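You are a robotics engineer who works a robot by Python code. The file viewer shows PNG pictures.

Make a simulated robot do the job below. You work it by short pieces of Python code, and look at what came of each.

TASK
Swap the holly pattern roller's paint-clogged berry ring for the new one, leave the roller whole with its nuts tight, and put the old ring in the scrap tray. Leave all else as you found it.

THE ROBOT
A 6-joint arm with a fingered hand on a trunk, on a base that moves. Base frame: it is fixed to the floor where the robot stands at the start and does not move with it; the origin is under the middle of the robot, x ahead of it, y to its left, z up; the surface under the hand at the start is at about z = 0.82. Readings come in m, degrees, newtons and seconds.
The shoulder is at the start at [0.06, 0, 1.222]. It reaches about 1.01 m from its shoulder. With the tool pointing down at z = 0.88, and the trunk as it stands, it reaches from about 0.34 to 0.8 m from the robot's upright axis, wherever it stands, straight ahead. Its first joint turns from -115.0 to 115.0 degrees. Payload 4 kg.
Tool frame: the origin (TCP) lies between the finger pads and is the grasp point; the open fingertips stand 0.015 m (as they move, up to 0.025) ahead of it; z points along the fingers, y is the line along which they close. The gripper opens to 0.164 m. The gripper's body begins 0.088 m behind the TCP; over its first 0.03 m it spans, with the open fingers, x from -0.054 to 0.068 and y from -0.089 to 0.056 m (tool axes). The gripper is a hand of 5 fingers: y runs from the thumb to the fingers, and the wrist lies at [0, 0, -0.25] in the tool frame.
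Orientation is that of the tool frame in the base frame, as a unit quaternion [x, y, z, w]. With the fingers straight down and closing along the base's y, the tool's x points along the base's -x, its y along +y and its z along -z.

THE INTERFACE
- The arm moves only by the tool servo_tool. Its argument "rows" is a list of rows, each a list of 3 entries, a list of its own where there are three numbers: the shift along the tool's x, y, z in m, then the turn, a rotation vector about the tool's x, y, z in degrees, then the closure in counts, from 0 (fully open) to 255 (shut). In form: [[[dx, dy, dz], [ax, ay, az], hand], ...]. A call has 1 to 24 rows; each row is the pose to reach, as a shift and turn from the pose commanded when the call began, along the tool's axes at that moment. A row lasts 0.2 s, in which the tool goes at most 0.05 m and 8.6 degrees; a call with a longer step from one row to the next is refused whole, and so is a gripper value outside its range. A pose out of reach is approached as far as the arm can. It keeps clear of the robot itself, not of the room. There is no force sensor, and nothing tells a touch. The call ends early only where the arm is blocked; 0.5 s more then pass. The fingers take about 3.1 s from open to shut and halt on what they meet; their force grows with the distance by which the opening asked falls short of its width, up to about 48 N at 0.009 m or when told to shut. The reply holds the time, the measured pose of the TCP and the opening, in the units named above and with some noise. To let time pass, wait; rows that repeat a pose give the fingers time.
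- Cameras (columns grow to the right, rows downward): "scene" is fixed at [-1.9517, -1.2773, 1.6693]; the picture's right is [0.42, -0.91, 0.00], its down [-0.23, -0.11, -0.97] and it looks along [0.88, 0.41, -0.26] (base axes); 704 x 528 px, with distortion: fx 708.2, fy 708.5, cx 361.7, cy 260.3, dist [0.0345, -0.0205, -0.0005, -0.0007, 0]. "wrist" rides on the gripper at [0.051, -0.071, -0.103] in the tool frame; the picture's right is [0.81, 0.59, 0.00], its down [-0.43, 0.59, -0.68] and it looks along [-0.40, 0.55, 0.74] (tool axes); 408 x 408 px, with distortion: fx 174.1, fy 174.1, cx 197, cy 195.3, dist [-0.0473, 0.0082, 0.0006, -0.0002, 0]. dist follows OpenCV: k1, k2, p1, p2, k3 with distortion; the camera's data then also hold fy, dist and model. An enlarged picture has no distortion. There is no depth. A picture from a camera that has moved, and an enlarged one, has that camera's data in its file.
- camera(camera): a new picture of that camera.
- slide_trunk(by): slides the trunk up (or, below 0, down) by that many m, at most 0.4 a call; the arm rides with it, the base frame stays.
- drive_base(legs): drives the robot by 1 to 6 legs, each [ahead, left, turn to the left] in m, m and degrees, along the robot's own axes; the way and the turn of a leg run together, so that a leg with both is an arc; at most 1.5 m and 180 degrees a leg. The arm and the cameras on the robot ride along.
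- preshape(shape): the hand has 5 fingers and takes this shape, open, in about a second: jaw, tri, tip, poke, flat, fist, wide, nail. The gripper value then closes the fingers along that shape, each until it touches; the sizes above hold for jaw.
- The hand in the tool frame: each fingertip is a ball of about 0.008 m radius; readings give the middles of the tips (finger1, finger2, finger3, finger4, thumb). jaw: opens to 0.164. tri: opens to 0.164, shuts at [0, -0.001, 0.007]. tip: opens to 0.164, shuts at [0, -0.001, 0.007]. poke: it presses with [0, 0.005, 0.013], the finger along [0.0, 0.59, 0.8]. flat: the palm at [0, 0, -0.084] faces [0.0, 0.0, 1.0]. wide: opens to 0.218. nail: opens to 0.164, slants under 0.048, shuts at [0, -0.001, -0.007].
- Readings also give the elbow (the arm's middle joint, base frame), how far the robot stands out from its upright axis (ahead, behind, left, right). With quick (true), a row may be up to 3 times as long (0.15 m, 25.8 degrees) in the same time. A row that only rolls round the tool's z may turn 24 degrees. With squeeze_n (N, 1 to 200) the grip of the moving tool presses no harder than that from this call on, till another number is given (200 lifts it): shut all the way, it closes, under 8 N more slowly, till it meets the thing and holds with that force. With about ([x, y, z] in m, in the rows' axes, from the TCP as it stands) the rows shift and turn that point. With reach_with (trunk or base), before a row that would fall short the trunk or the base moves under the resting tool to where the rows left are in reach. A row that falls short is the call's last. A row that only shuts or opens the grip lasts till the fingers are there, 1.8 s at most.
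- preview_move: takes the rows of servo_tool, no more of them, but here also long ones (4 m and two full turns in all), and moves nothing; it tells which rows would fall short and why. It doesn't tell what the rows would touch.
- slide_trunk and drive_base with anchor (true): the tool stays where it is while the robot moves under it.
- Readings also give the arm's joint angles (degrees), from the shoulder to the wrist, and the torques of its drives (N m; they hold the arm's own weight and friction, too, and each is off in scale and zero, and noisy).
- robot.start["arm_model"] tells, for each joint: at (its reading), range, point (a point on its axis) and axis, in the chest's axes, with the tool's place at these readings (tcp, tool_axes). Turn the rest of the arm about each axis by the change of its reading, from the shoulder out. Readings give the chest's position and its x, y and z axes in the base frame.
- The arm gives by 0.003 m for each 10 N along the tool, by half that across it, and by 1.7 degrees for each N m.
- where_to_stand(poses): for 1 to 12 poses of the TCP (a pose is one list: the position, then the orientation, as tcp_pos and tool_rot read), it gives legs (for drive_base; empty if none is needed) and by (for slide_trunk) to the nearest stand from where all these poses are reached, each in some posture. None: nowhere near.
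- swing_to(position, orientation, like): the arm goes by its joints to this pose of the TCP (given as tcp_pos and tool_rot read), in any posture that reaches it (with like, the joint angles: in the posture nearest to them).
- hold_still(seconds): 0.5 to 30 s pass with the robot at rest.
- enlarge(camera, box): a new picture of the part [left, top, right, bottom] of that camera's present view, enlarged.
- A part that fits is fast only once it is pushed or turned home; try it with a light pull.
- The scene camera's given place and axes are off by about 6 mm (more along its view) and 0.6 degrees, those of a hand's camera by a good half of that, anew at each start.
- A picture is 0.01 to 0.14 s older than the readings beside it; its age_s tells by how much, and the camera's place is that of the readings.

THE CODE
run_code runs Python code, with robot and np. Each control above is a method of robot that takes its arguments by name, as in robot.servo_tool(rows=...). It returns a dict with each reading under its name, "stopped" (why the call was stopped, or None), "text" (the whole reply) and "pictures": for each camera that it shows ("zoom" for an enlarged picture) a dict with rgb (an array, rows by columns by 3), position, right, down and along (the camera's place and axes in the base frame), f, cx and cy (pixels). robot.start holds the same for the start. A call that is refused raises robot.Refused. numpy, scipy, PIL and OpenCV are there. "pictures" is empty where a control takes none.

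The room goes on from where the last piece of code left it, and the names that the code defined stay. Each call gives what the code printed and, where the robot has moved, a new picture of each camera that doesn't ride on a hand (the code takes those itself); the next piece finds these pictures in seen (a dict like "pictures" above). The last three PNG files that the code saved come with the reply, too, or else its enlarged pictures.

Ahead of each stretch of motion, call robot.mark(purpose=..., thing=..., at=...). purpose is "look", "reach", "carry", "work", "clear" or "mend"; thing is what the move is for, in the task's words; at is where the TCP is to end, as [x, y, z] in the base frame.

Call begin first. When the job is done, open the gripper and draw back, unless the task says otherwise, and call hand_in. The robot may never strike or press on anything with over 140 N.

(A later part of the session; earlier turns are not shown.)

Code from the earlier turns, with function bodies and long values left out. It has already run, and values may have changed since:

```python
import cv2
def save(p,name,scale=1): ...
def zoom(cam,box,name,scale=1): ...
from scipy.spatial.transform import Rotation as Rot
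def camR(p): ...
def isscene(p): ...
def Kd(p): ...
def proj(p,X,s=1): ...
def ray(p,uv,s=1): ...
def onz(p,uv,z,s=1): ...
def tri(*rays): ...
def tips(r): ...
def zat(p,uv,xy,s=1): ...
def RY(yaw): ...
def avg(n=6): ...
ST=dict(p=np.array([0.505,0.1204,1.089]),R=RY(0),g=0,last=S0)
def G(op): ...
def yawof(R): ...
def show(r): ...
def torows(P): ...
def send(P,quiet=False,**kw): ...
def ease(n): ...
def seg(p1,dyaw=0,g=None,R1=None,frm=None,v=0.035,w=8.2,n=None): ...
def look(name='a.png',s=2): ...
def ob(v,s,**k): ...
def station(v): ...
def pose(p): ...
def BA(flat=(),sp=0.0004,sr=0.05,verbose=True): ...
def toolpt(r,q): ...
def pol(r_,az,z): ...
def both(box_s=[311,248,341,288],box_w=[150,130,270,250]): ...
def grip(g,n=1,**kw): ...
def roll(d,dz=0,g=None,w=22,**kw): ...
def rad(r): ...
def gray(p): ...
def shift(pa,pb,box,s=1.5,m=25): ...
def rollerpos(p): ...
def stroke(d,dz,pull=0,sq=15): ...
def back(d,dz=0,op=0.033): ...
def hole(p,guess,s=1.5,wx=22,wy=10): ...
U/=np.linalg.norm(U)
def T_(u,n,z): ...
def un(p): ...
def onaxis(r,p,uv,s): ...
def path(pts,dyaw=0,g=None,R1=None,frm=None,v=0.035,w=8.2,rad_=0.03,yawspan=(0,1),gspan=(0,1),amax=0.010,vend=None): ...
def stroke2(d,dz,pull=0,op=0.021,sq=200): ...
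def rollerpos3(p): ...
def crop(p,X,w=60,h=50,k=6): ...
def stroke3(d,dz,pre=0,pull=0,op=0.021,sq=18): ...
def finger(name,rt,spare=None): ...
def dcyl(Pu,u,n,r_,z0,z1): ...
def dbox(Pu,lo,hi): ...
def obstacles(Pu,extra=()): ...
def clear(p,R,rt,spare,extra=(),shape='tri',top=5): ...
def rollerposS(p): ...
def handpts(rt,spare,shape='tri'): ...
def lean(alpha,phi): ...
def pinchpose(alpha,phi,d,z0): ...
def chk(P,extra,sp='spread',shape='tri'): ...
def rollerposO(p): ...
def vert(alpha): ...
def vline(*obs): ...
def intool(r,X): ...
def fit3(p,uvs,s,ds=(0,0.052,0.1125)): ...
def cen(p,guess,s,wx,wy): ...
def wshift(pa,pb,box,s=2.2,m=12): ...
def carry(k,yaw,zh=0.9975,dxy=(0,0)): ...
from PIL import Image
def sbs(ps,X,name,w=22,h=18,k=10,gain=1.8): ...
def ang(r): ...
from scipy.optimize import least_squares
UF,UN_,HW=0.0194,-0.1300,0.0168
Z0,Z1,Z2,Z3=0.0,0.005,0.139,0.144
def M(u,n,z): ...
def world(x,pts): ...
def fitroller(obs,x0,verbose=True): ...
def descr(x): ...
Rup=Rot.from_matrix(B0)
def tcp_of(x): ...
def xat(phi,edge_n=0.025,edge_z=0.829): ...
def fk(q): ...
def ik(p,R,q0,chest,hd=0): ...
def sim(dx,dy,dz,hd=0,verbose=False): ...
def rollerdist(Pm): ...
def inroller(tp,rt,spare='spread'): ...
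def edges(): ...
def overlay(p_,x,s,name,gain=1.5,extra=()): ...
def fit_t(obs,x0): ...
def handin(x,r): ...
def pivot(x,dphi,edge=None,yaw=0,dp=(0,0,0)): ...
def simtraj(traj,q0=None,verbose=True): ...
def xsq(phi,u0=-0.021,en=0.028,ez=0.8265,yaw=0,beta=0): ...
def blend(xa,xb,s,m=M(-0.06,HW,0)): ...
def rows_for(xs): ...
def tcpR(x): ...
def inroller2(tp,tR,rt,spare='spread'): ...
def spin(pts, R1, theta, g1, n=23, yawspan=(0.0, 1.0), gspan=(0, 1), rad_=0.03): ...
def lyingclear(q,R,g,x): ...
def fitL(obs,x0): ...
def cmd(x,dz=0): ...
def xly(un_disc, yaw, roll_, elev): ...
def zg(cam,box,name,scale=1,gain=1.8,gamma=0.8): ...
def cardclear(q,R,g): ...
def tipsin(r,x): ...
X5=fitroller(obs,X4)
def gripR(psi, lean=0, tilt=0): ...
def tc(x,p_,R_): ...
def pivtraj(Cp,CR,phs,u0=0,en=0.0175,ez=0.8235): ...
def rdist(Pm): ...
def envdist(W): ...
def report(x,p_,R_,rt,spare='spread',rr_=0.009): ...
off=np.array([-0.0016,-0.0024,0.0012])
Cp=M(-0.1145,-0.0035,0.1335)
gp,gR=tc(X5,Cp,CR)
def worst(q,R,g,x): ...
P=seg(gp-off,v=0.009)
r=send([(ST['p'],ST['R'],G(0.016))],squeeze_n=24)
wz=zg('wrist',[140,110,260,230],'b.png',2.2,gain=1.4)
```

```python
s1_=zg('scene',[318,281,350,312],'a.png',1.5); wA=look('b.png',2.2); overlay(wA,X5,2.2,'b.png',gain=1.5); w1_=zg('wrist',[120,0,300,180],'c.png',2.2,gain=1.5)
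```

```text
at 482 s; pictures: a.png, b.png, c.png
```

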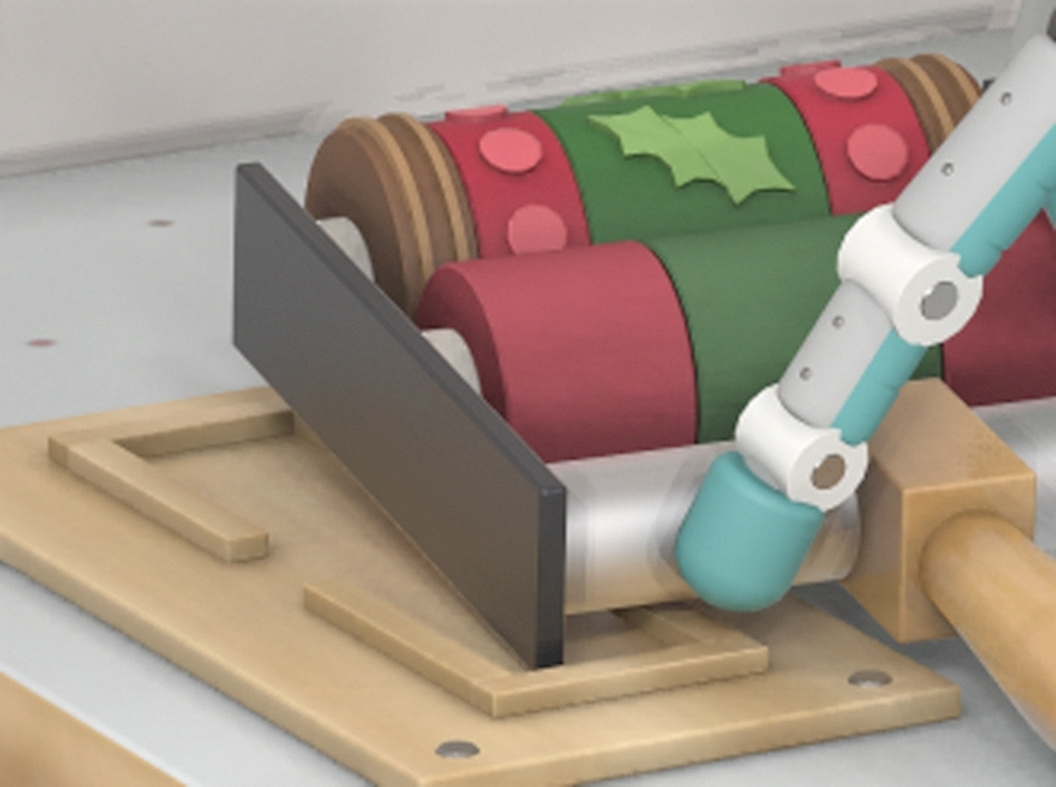

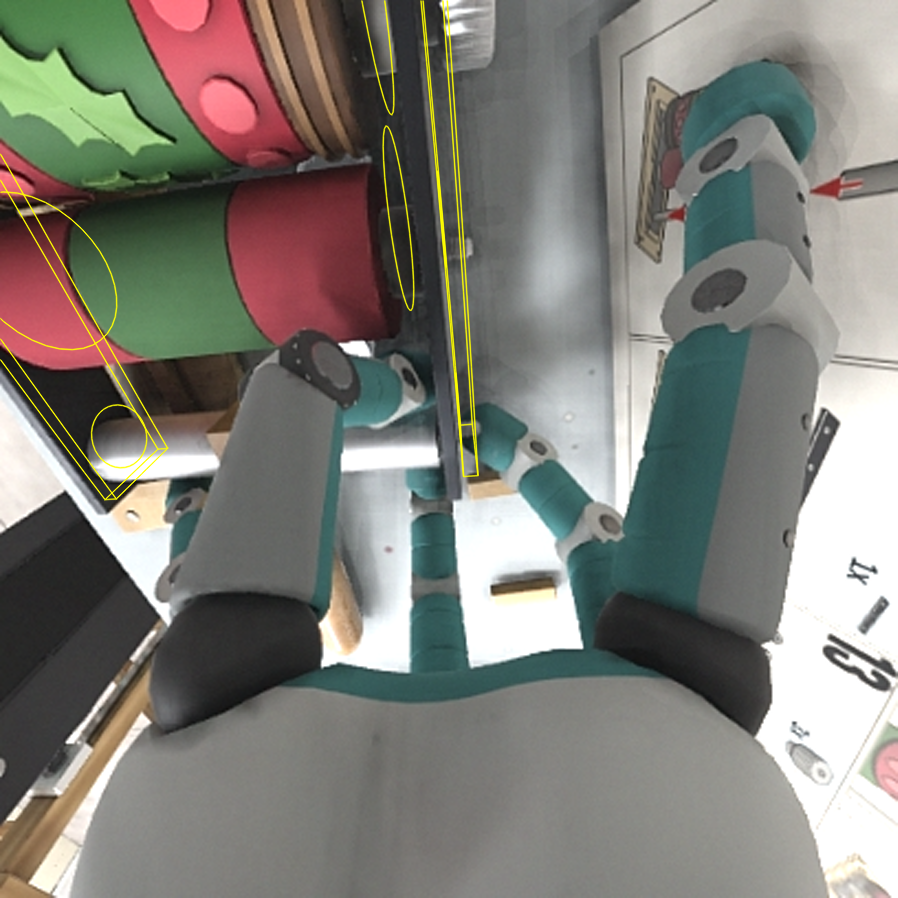

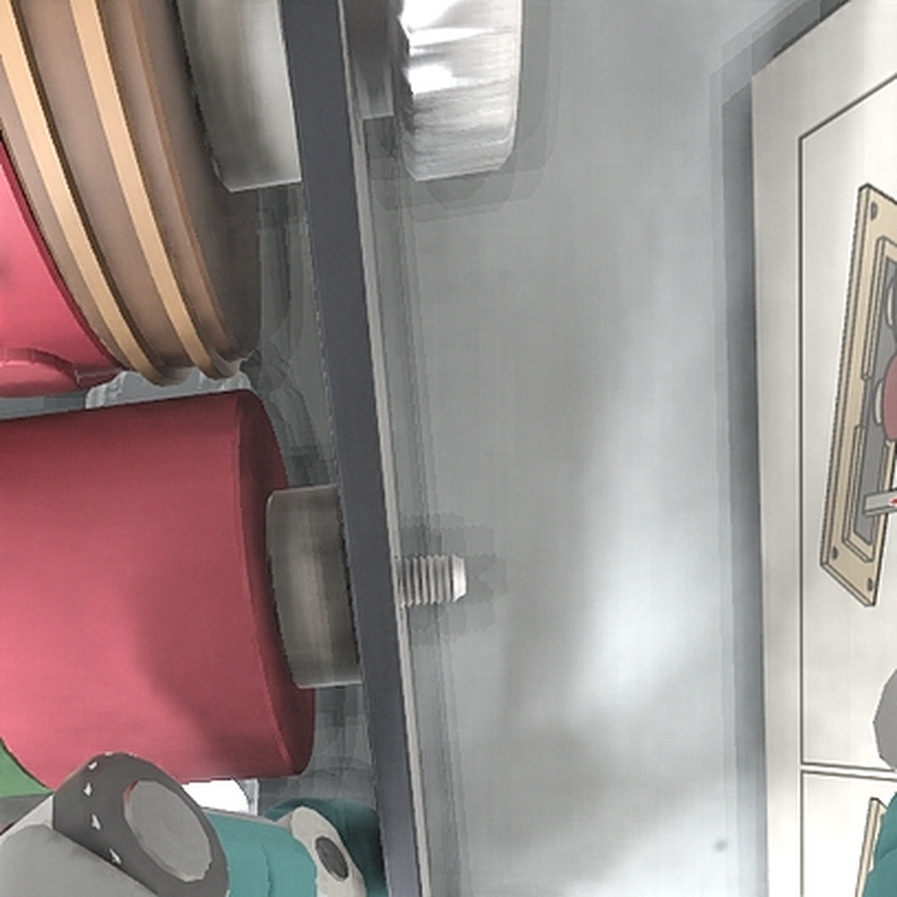

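```python
obs=[(s1_,1.5,(UF,-HW,0),(236,166)),(s1_,1.5,(UF,-HW,Z1),(259,164)),(s1_,1.5,(UF,HW,0),(234,342)),(s1_,1.5,(UN_,-HW,0),(543,492)),(s1_,1.5,(UN_,-HW,Z1),(566,488)),
(wz,2.2,(UN_,-HW,Z2),(476,876)),(wz,2.2,(UN_,-HW,Z3),(521,873)),(wz,2.2,(-0.112,0,0.1535),(581,634)),(w1_,2.2,(-0.052,0,0.1535),(465,578)),(wA,2.2,(UN_,-HW,0),(101,514))]
X6=fitroller(obs,X5); descr(X6); print(tipsin(r,X6))
R6=Rot.from_rotvec(X6[3:6])
Cp6=R6.inv().apply(np.array(r['tcp_pos'])-X6[:3]); CR6=R6.inv()*Rot.from_quat(r['tool_rot'])
print(np.round(Cp6*[1000,-1000,1000],1),np.round((CR6*gripR(30,0,0).inv()).as_rotvec(degrees=True),1))
print(np.round(un(onz(w1_,(170,385),0.8347,2.2))*1000,1))
overlay(wA,X6,2.2,'b.png',gain=1.5)
```

```text
res mm [-0.4 -0.1  0.4 -0.4 -0.5  0.7  0.2  0.4  1.1  0.4 -0.7 -0.2 -0.4 -0.1  1.2  0.1  1.   0.  -1.1  0.1]
u axis [0.9874 0.1132 0.1107]
rod axis [-0.1151  0.9933  0.011 ]
bot far +n [ 23.3   7.7 840.9]
bot near +n [-124.3   -9.2  824.4]
bot far -n [ 19.6   6.9 874.3]
bot near -n [-127.9  -10.   857.7]
top far [  4.9 150.3 859.2]
top near [-142.7  133.4  842.6]
[[ -30.3  -12.1  208.2]
 [-114.9    4.7  151.8]
 [-126.3    8.2  132.9]
 [-128.8   -1.1   36.4]
 [ -94.2   -0.2  132.8]]
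[-106.7   -0.2  139.9] [ 1.6 -0.2 10.6]
[-34.5 115.8 834.7]
at 482 s; pictures: b.png
```

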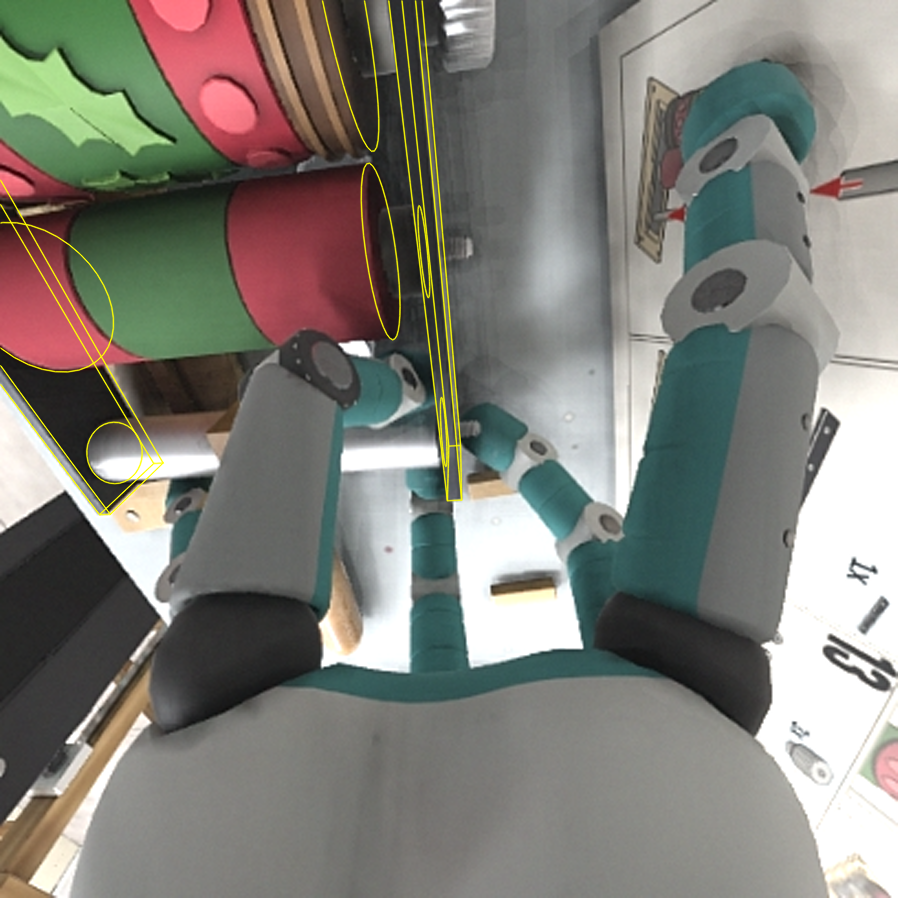

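```python
off6=np.array(r['tcp_pos'])-ST['p']; CRc=R6.inv()*ST['R']; LAM0=10.6
def xc(phi,un_near,yaw,roll_):
    # pose from near bottom corner; yaw = rods toward +u (deg, counterclockwise); roll = far end raised (about the rods)
    R=Rot.from_euler('z',yaw,degrees=True)*Rot.from_rotvec(U*np.radians(90-phi))*Rup*Rot.from_euler('z',roll_,degrees=True)
    return np.r_[T_(*un_near)-R.apply(M(UN_,HW,0)),R.as_rotvec()]
o=least_squares(lambda v:(Rot.from_rotvec(xc(v[0],(0,0,0),v[1],v[2])[3:6])*R6.inv()).as_rotvec(),[0,-6,6]); print(o.x)
NC=un(world(X6,M(UN_,HW,0))[0]); print(NC)
def hc(x,lam,dz=0): 
    R=Rot.from_rotvec(x[3:6]); return (world(x,Cp6)[0]-off6+[0,0,dz],R*Rot.from_euler('z',lam-LAM0,degrees=True)*CRc,ST['g'])
ph0,yw0,rl0=o.x
print(np.round((hc(xc(ph0,NC,yw0,rl0),LAM0)[0]-ST['p'])*1000,2))
P=[hc(xc(ph0+s*7.5,NC,yw0,rl0-1.0*s),LAM0+1.0*s) for s in (0.12,0.35,0.62,0.86,1)]
robot.mark(purpose='mend',thing='holly pattern roller',at=[float(v) for v in P[-1][0]])
r=send(P); print(r['fingertips'])
X7=xc(ph0+7.5,NC,yw0,rl0-1)
sA=zoom('scene',[315,268,385,320],'a.png',1.5); overlay(sA,X7,1.5,'a.png'); wz=zg('wrist',[140,110,260,230],'b.png',2.2,gain=1.4)
```

```text
[ 0.6321 -6.6096  6.3573]
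[-0.1243 -0.0092  0.8244]
[-0. -0.  0.]
t 483.1 stop None tcp [0.4915, -0.1543, 0.8627] err mm [-2.9 -2.1  1.2] rot err [ 0.14  0.08 -0.17] open 0.0263
  j [17.8, 36.4, 0.0, 82.6, 17.1, 49.0, 73.0] tq [1.27, -25.16, 0.71, -10.48, 0.44, -0.51, -0.13]
[[0.0883, -0.0298, 0.0053], [0.0039, 0.013, 0.0016], [-0.0147, 0.0143, 0.0051], [-0.0916, -0.0279, 0.0044], [0.0004, -0.013, 0.0028]]
at 483 s; pictures: scene, a.png, b.png
```

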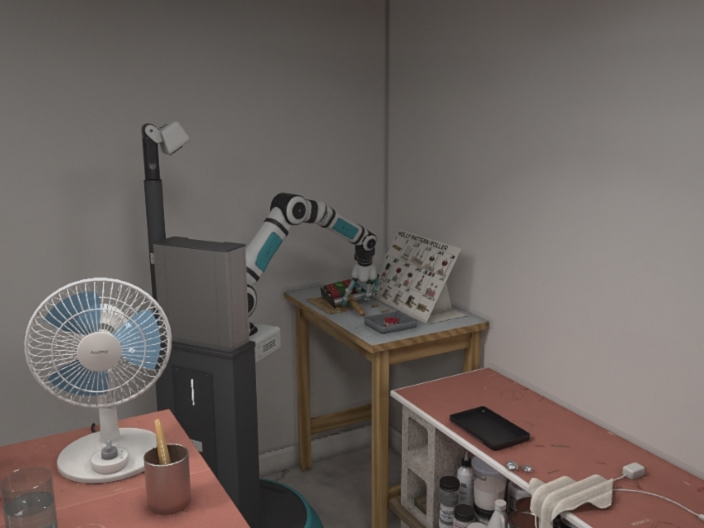

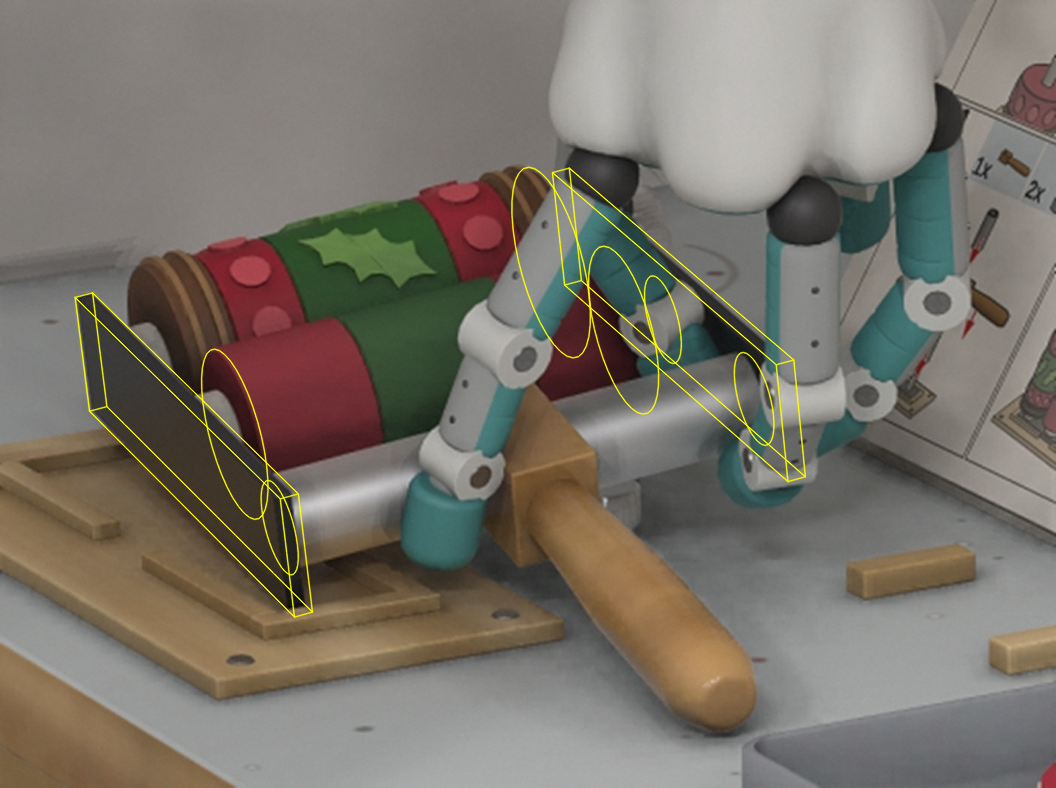

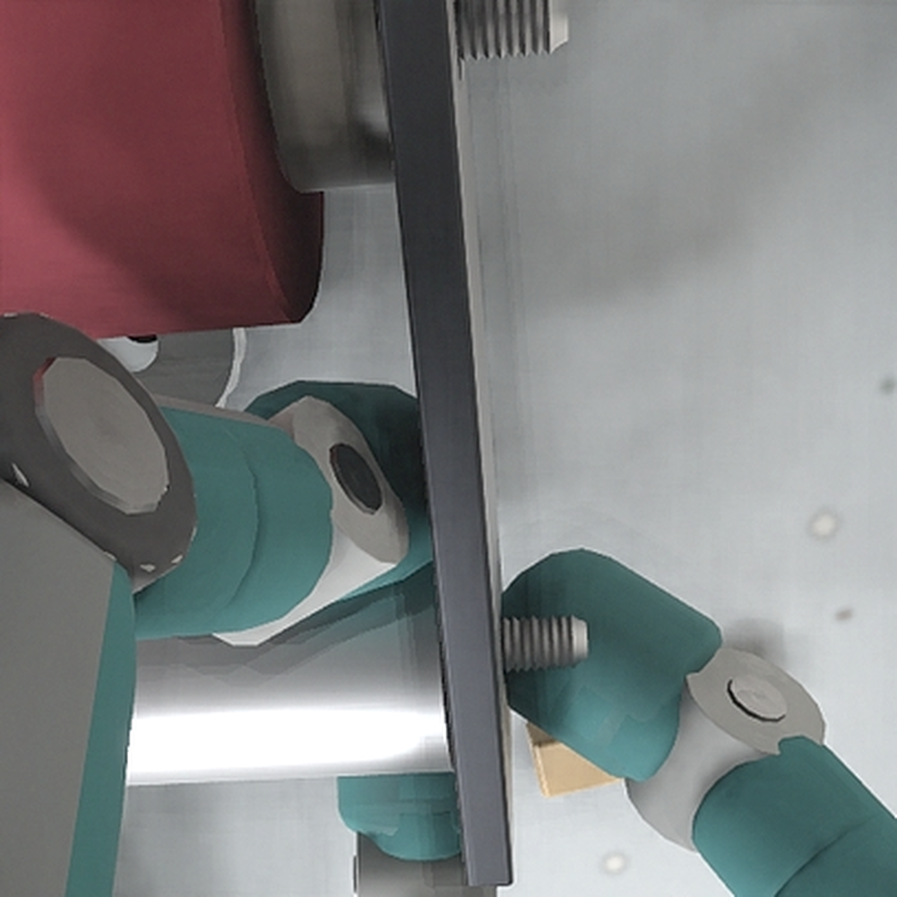

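```python
A_=np.r_[ph0+7.5,NC,yw0,rl0-1,LAM0+1]; B_=np.r_[20,-0.1308,0.0115,0.8238,0,1.7,15.5]
def st(v,dz=0): return hc(xc(v[0],v[1:4],v[4],v[5]),v[6],dz)
P=[st(A_+(B_-A_)*s) for s in ease(10)]
robot.mark(purpose='mend',thing='holly pattern roller',at=[float(v) for v in P[-1][0]])
r=send(P); print(r['fingertips'])
X8=xc(B_[0],B_[1:4],B_[4],B_[5])
sA=zoom('scene',[315,262,385,318],'a.png',1.5); overlay(sA,X8,1.5,'a.png'); s1_=zg('scene',[318,283,350,312],'c.png',1.5); wz=zg('wrist',[140,110,260,230],'b.png',2.2,gain=1.4)
```

```text
t 485.6 stop None tcp [0.5065, -0.1497, 0.8859] err mm [-1.1 -0.9 -0.8] rot err [-0.51 -0.44 -0.2 ] open 0.0252
  j [16.1, 31.1, 0.0, 89.4, 16.8, 37.0, 64.6] tq [1.92, -26.05, 0.77, -11.79, 0.73, -1.1, -0.05]
[[0.0883, -0.0298, 0.0053], [0.0083, 0.0122, 0.0033], [-0.016, 0.0145, 0.0057], [-0.0948, -0.028, 0.0021], [-0.0009, -0.0123, 0.0032]]
at 487 s; pictures: scene, a.png, c.png, b.png
```

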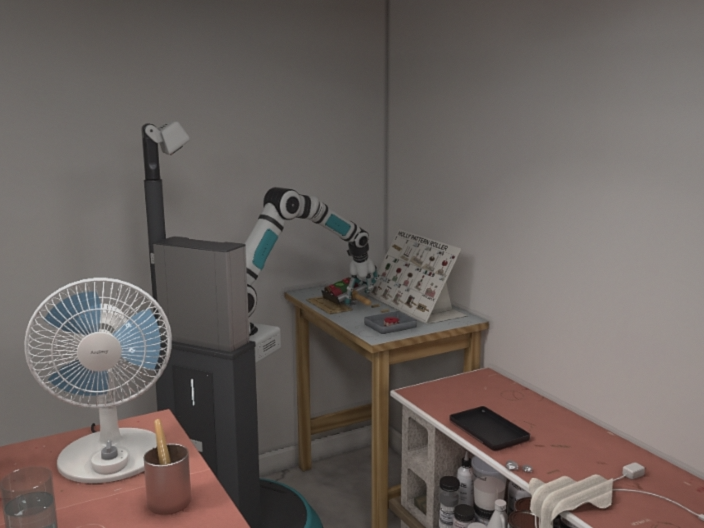

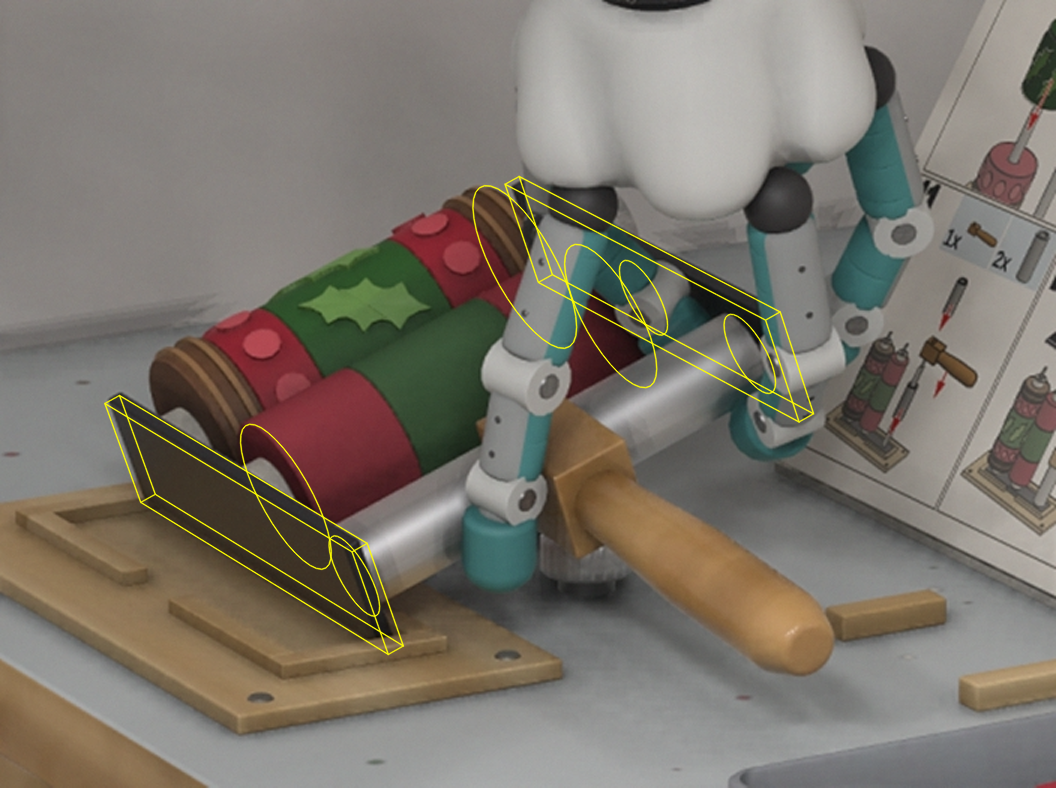

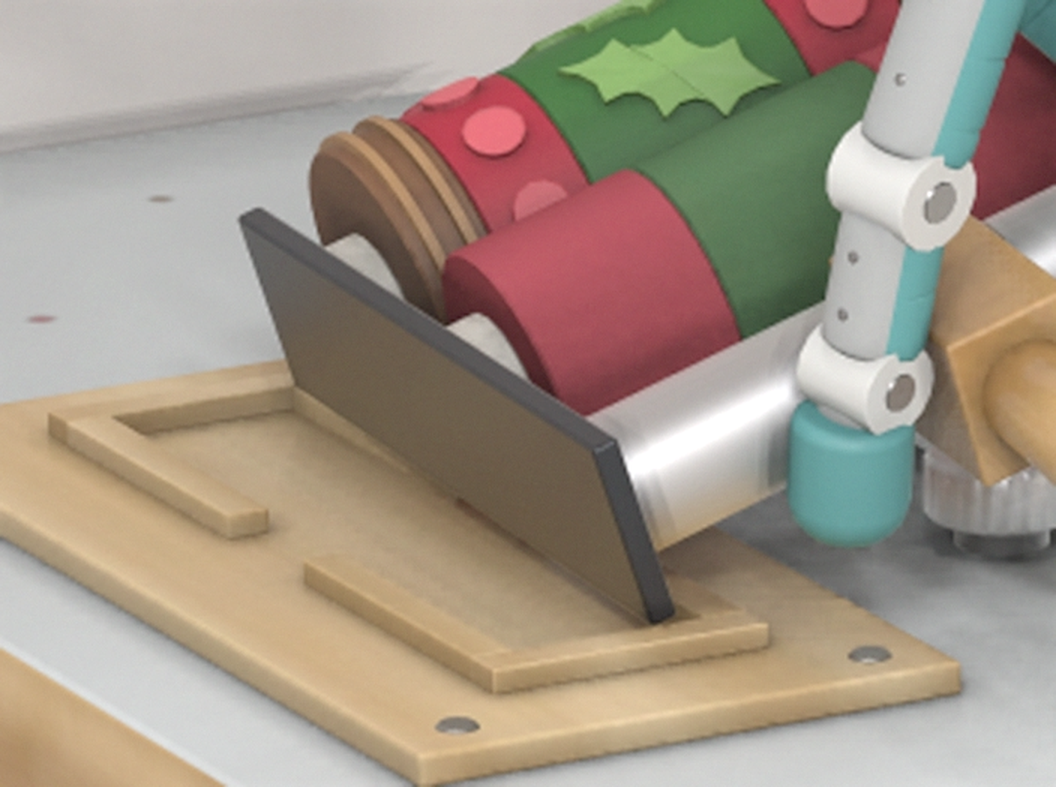

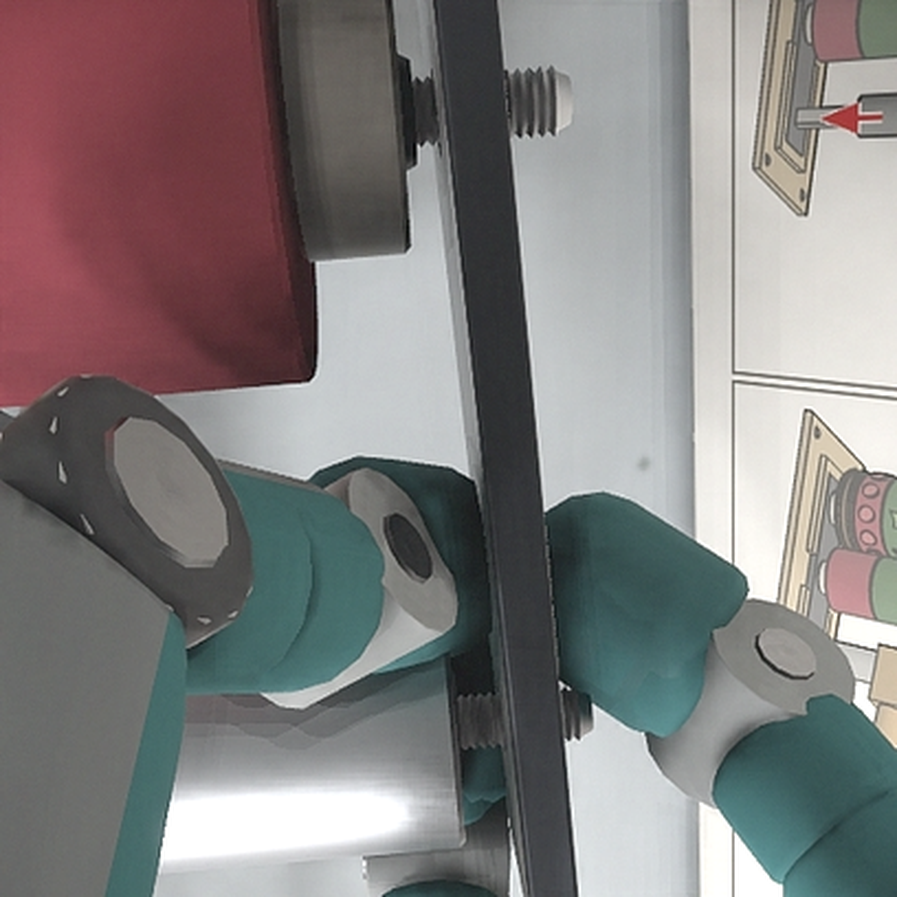

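```python
wA=look('b.png',2.2)
obs=[(s1_,1.5,(UF,-HW,0),(239,215)),(s1_,1.5,(UF,-HW,Z1),(260,207)),(s1_,1.5,(UF,HW,0),(295,386)),(s1_,1.5,(UN_,-HW,0),(595,451)),(s1_,1.5,(UN_,-HW,Z1),(616,442)),
(wz,2.2,(-0.112,0,0.1535),(592,718)),(wz,2.2,(-0.052,0,0.1535),(571,100))]
s2_=zg('scene',[346,272,378,301],'a.png',1.5)
X8f=fitroller(obs,X8); descr(X8f); print(tipsin(r,X8f))
overlay(wA,X8f,2.2,'b.png',gain=1.5); overlay(s2_,X8f,1.5,'c.png',gain=1.8)
```

```text
res mm [-0.8  0.5 -0.1 -0.3 -0.2  0.2 -0.7  0.4  0.2 -0.3  0.4 -0.5  3.6  1.7]
u axis [0.9982 0.0601 0.0047]
rod axis [-0.0585  0.9456  0.3199]
bot far +n [ 19.   17.4 828.8]
bot near +n [-130.1    8.5  828.1]
bot far -n [ 19.5   6.7 860.7]
bot near -n [-129.6   -2.3  860. ]
top far [ 10.9 148.2 890.8]
top near [-138.3  139.3  890.1]
[[ -26.9  -14.8  194.7]
 [-103.     7.4  151.3]
 [-116.9   14.3  132.3]
 [-126.    12.9   43.2]
 [ -88.5    2.5  130.1]]
at 488 s; pictures: a.png, b.png, c.png
```

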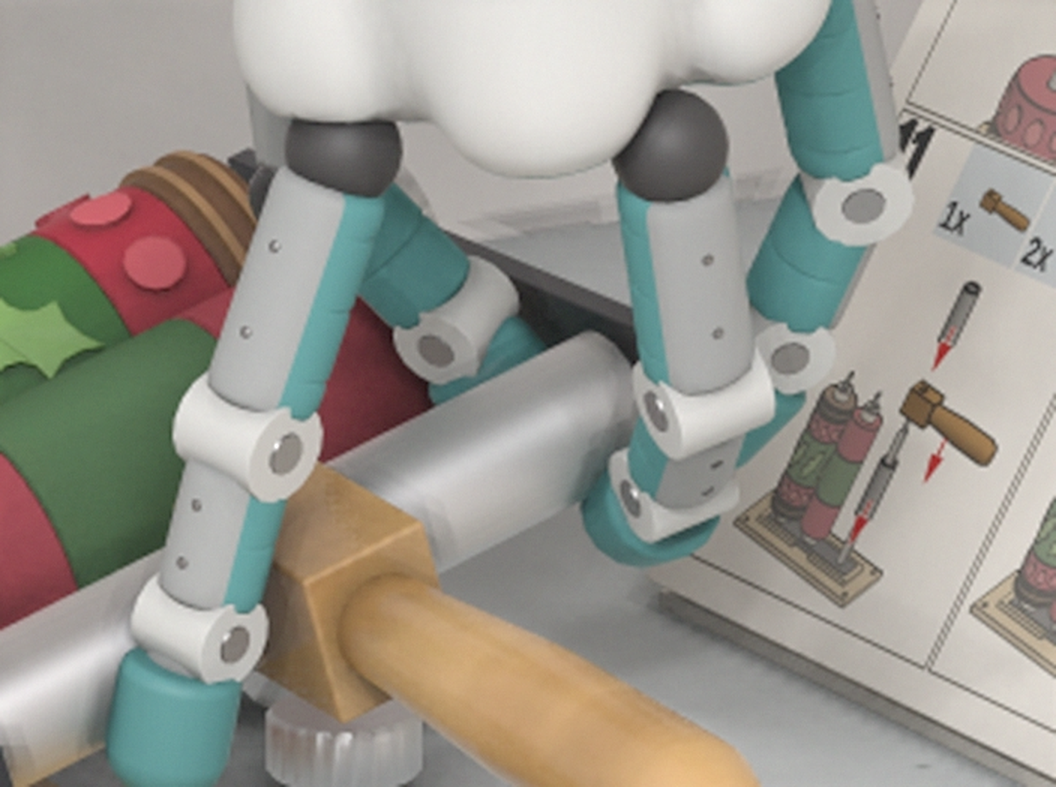

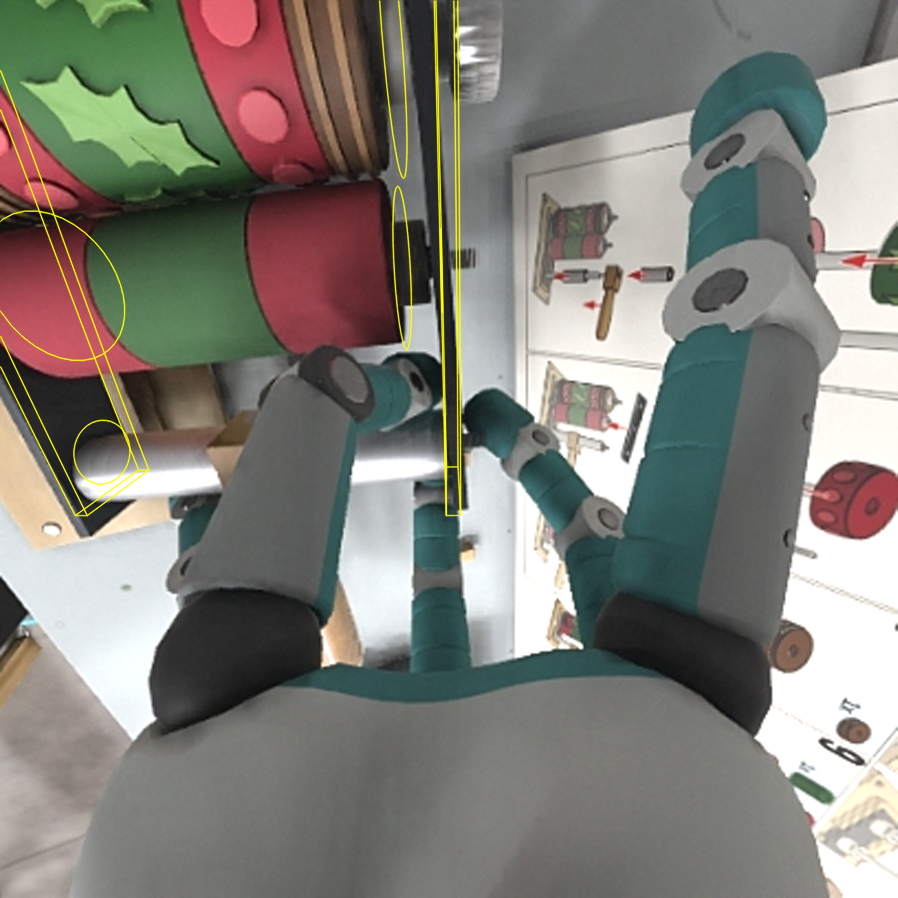

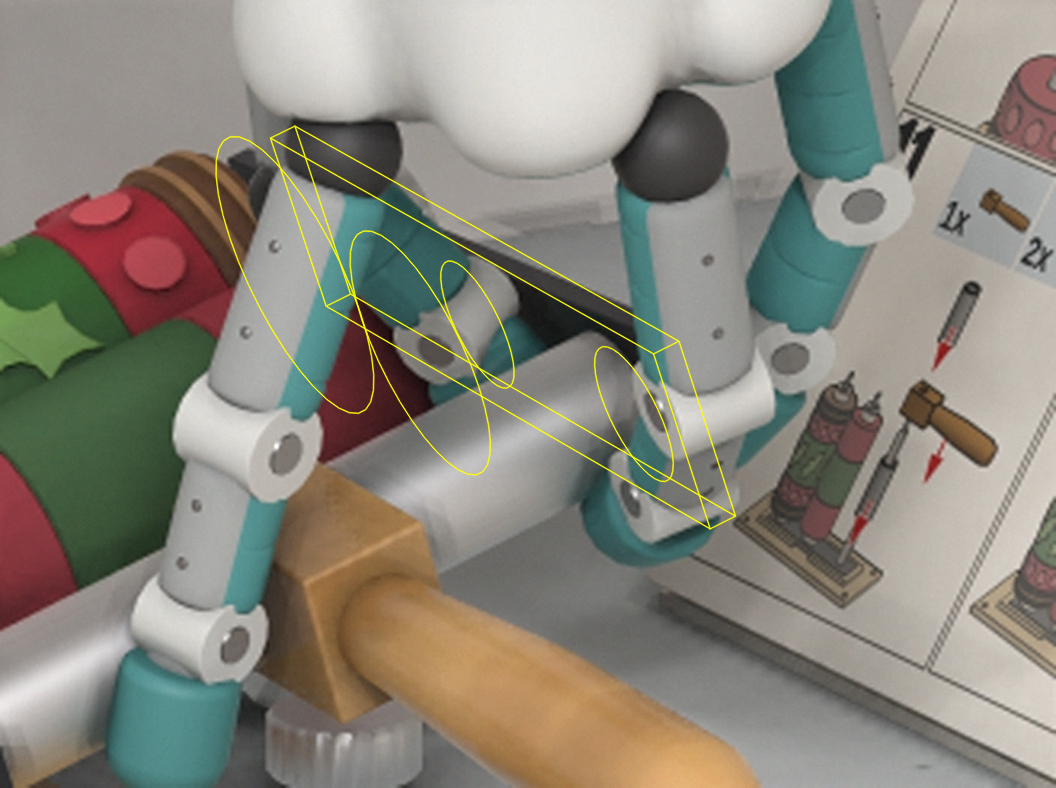

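```python
obs+=[(wA,2.2,(UN_,-HW,0),(83,536)),(s2_,1.5,(UF,-HW,Z3),(249,149)),(s2_,1.5,(UF,-HW,Z2),(229,158))]
X8f=fitroller(obs,X8); descr(X8f); print(tipsin(r,X8f))
R8=Rot.from_rotvec(X8f[3:6])
print(np.round(R8.inv().apply(np.array(r['tcp_pos'])-X8f[:3])*[1000,-1000,1000],1),np.round((R8.inv()*Rot.from_quat(r['tool_rot'])*gripR(30,0,0).inv()).as_rotvec(degrees=True),1))
overlay(wA,X8f,2.2,'b.png',gain=1.5); overlay(s1_,X8f,1.5,'c.png',gain=1.8)
w1_=zg('wrist',[160,0,260,100],'a.png',2.2,gain=1.8)
```

```text
res mm [-3.6  0.7 -2.9  0.1 -4.2  0.9  3.   0.   3.8 -0.5 -0.2 -1.2  0.2  2.8 -0.7 -0.3  4.2 -0.9  3.5 -0.5]
u axis [0.9999 0.014  0.006 ]
rod axis [-0.0151  0.9583  0.2854]
bot far +n [ 12.    9.5 831.1]
bot near +n [-137.4    7.4  830.2]
bot far -n [ 11.9  -0.1 863.3]
bot near -n [-137.4   -2.2  862.4]
top far [  9.8 142.7 888.3]
top near [-139.6  140.6  887.4]
[[ -27.7  -18.1  198.1]
 [-102.2    4.5  152.2]
 [-115.4   11.9  132.9]
 [-120.5   13.7   43.5]
 [ -86.7    0.6  131.5]]
[-97.2   0.2 138.6] [-2.7  1.5 16.9]
at 488 s; pictures: b.png, c.png, a.png
```

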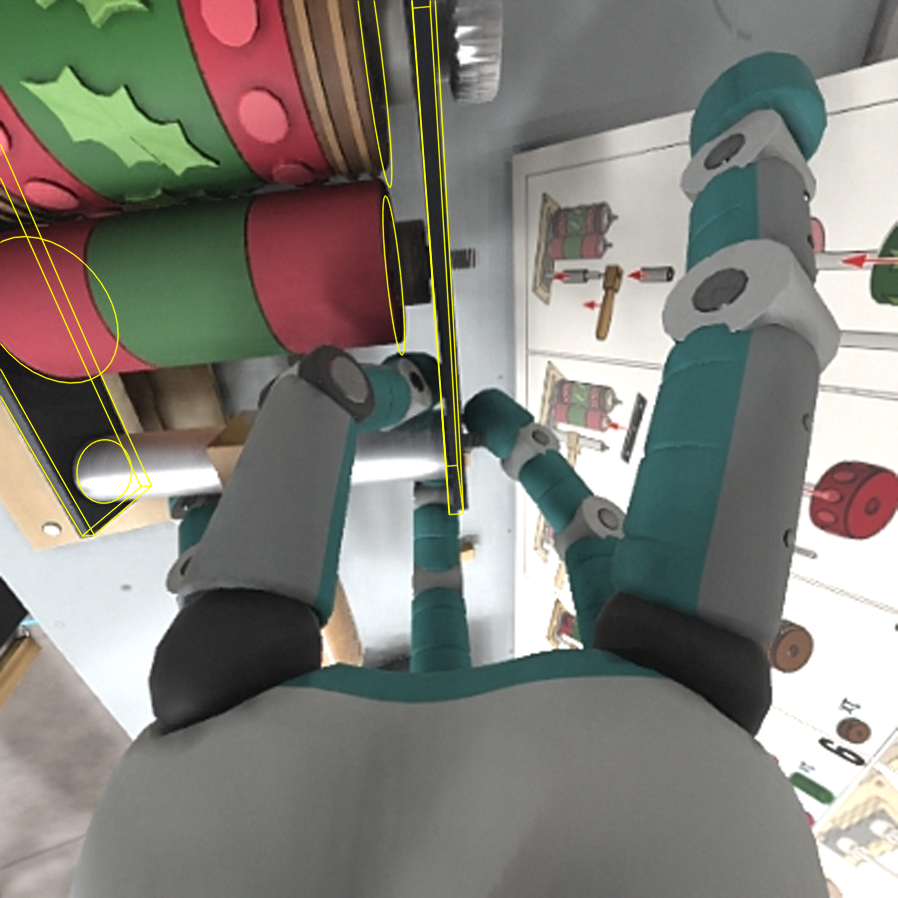

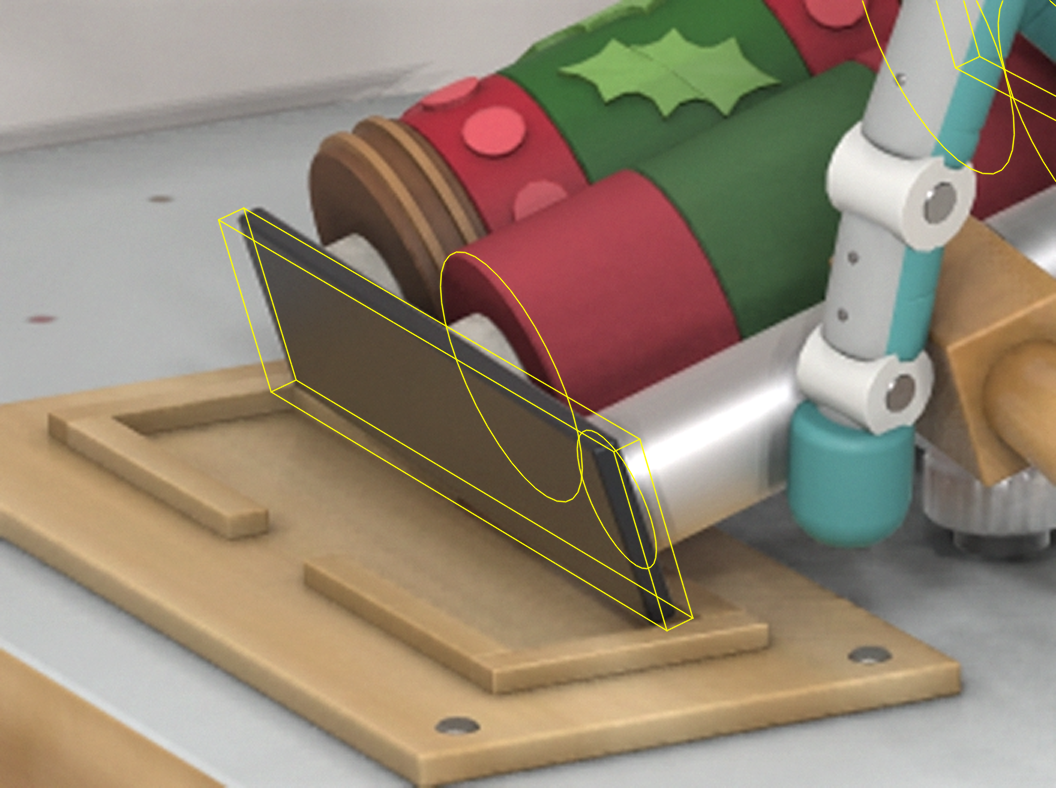

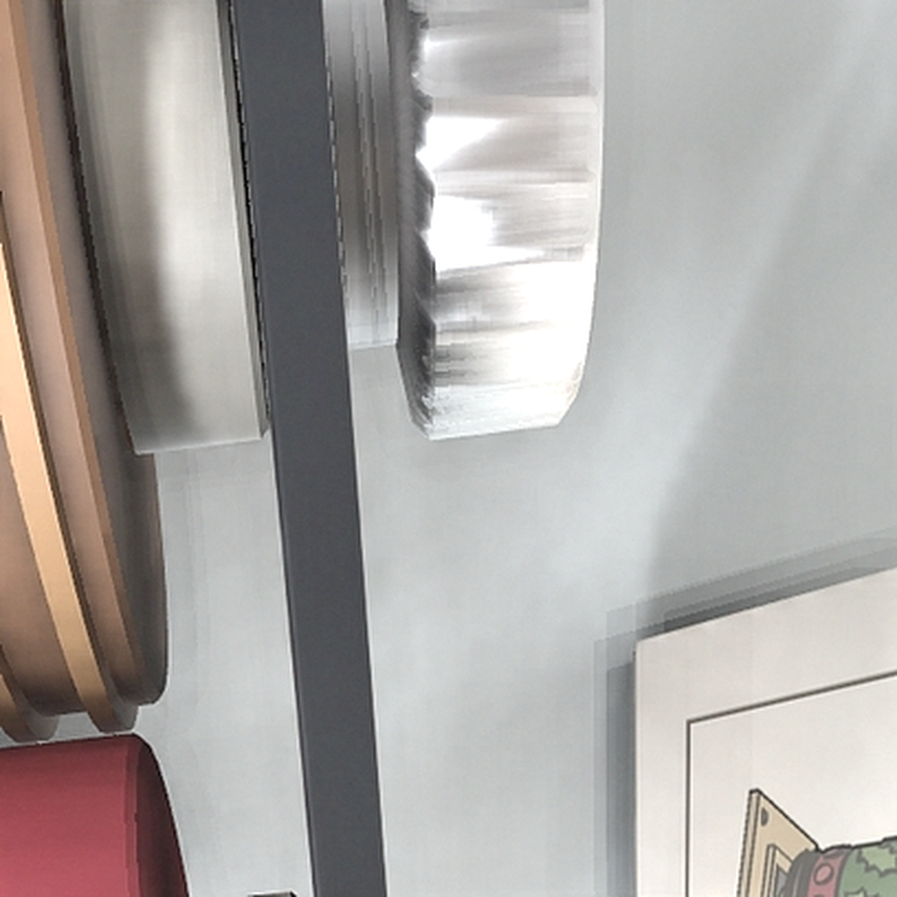

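```python
w2_=zg('wrist',[0,160,110,270],'a.png',2.2,gain=1.6); s3_=zg('scene',[334,297,350,309],'b.png',1.5)
X_,e_=tri(ray(wA,(83,536),2.2),ray(s1_,(595,451),1.5)); print(np.round(un(X_)*1000,1),e_)
im=Image.open('a.png').convert('RGB'); im=np.array(im)
for u_,n_,z_ in [(-0.1308,0.0175,0.8287),(-0.139,0.0255,0.8287),(-0.139,-0.0255,0.8287),(-0.1308,-0.0175,0.8287),(-0.162,0.05,0.8235),(-0.162,-0.05,0.8235)]:
    q=proj(w2_,T_(u_,n_,z_),2.2)[0]; print(q.round(),proj(s3_,T_(u_,n_,z_),1.5)[0].round()); cv2.circle(im,(int(q[0]),int(q[1])),3,(0,255,255),-1)
Image.fromarray(im).save('a.png')
```

```text
[-137.3   -3.7  862.2] [0.0016, 0.0016]
[603. 422.] [514. 489.]
[693. 461.] [580. 495.]
[248. 555.] [305. 543.]
[290. 485.] [325. 522.]
[939. 535.] [778. 540.]
[143. 719.] [235. 635.]
at 488 s; pictures: b.png, a.png
```

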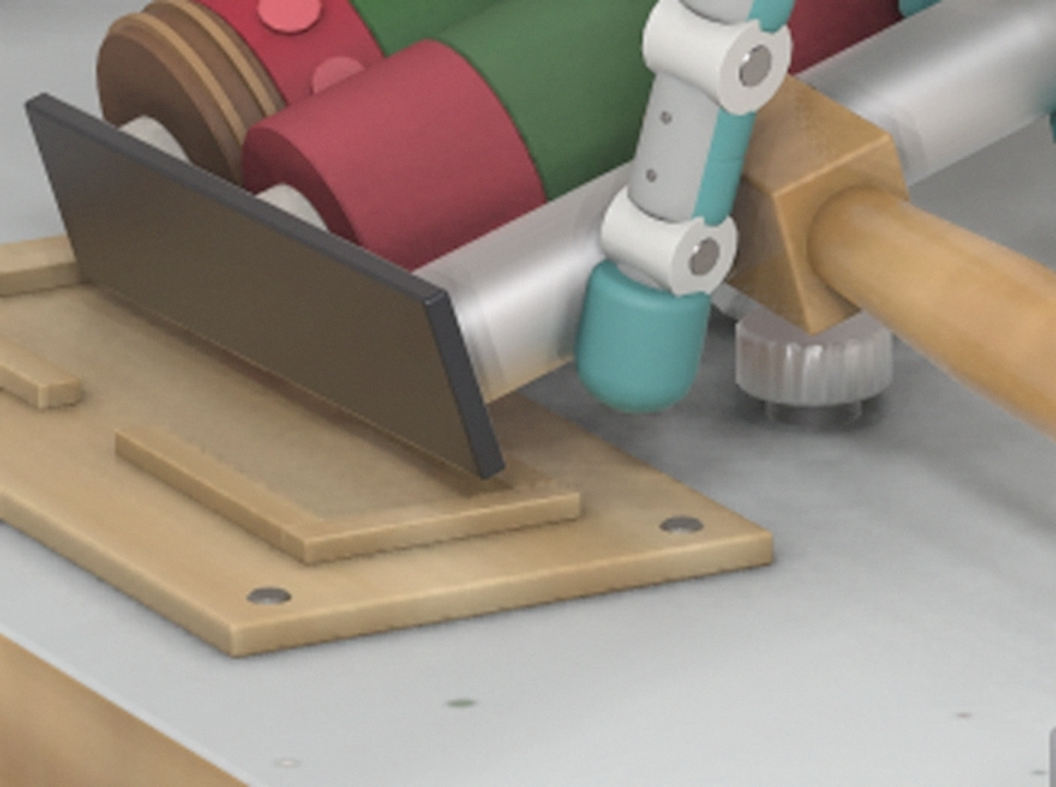

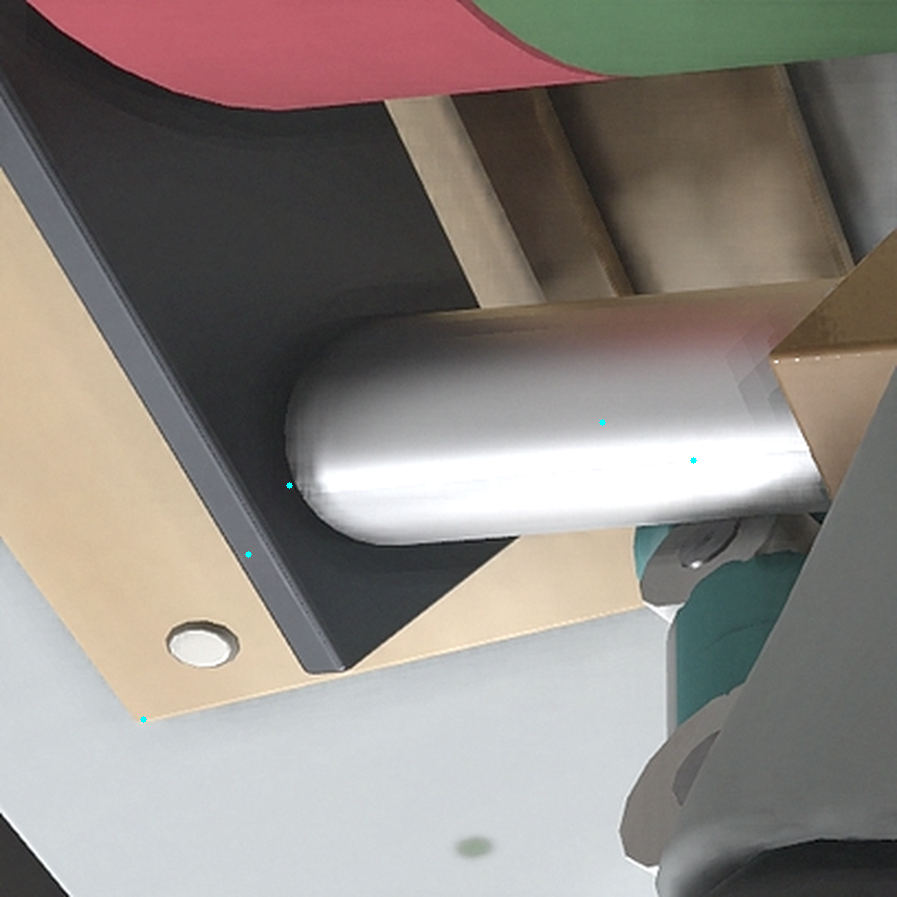

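```python
s1_=zg('scene',[318,283,350,312],'a.png',1.5); s2_=zg('scene',[346,272,378,301],'b.png',1.5); wz=zg('wrist',[140,90,270,240],'c.png',2.2,gain=1.4); wA=robot.camera(camera='wrist')['pictures']['wrist']
```

```text
at 488 s; pictures: a.png, b.png, c.png
```

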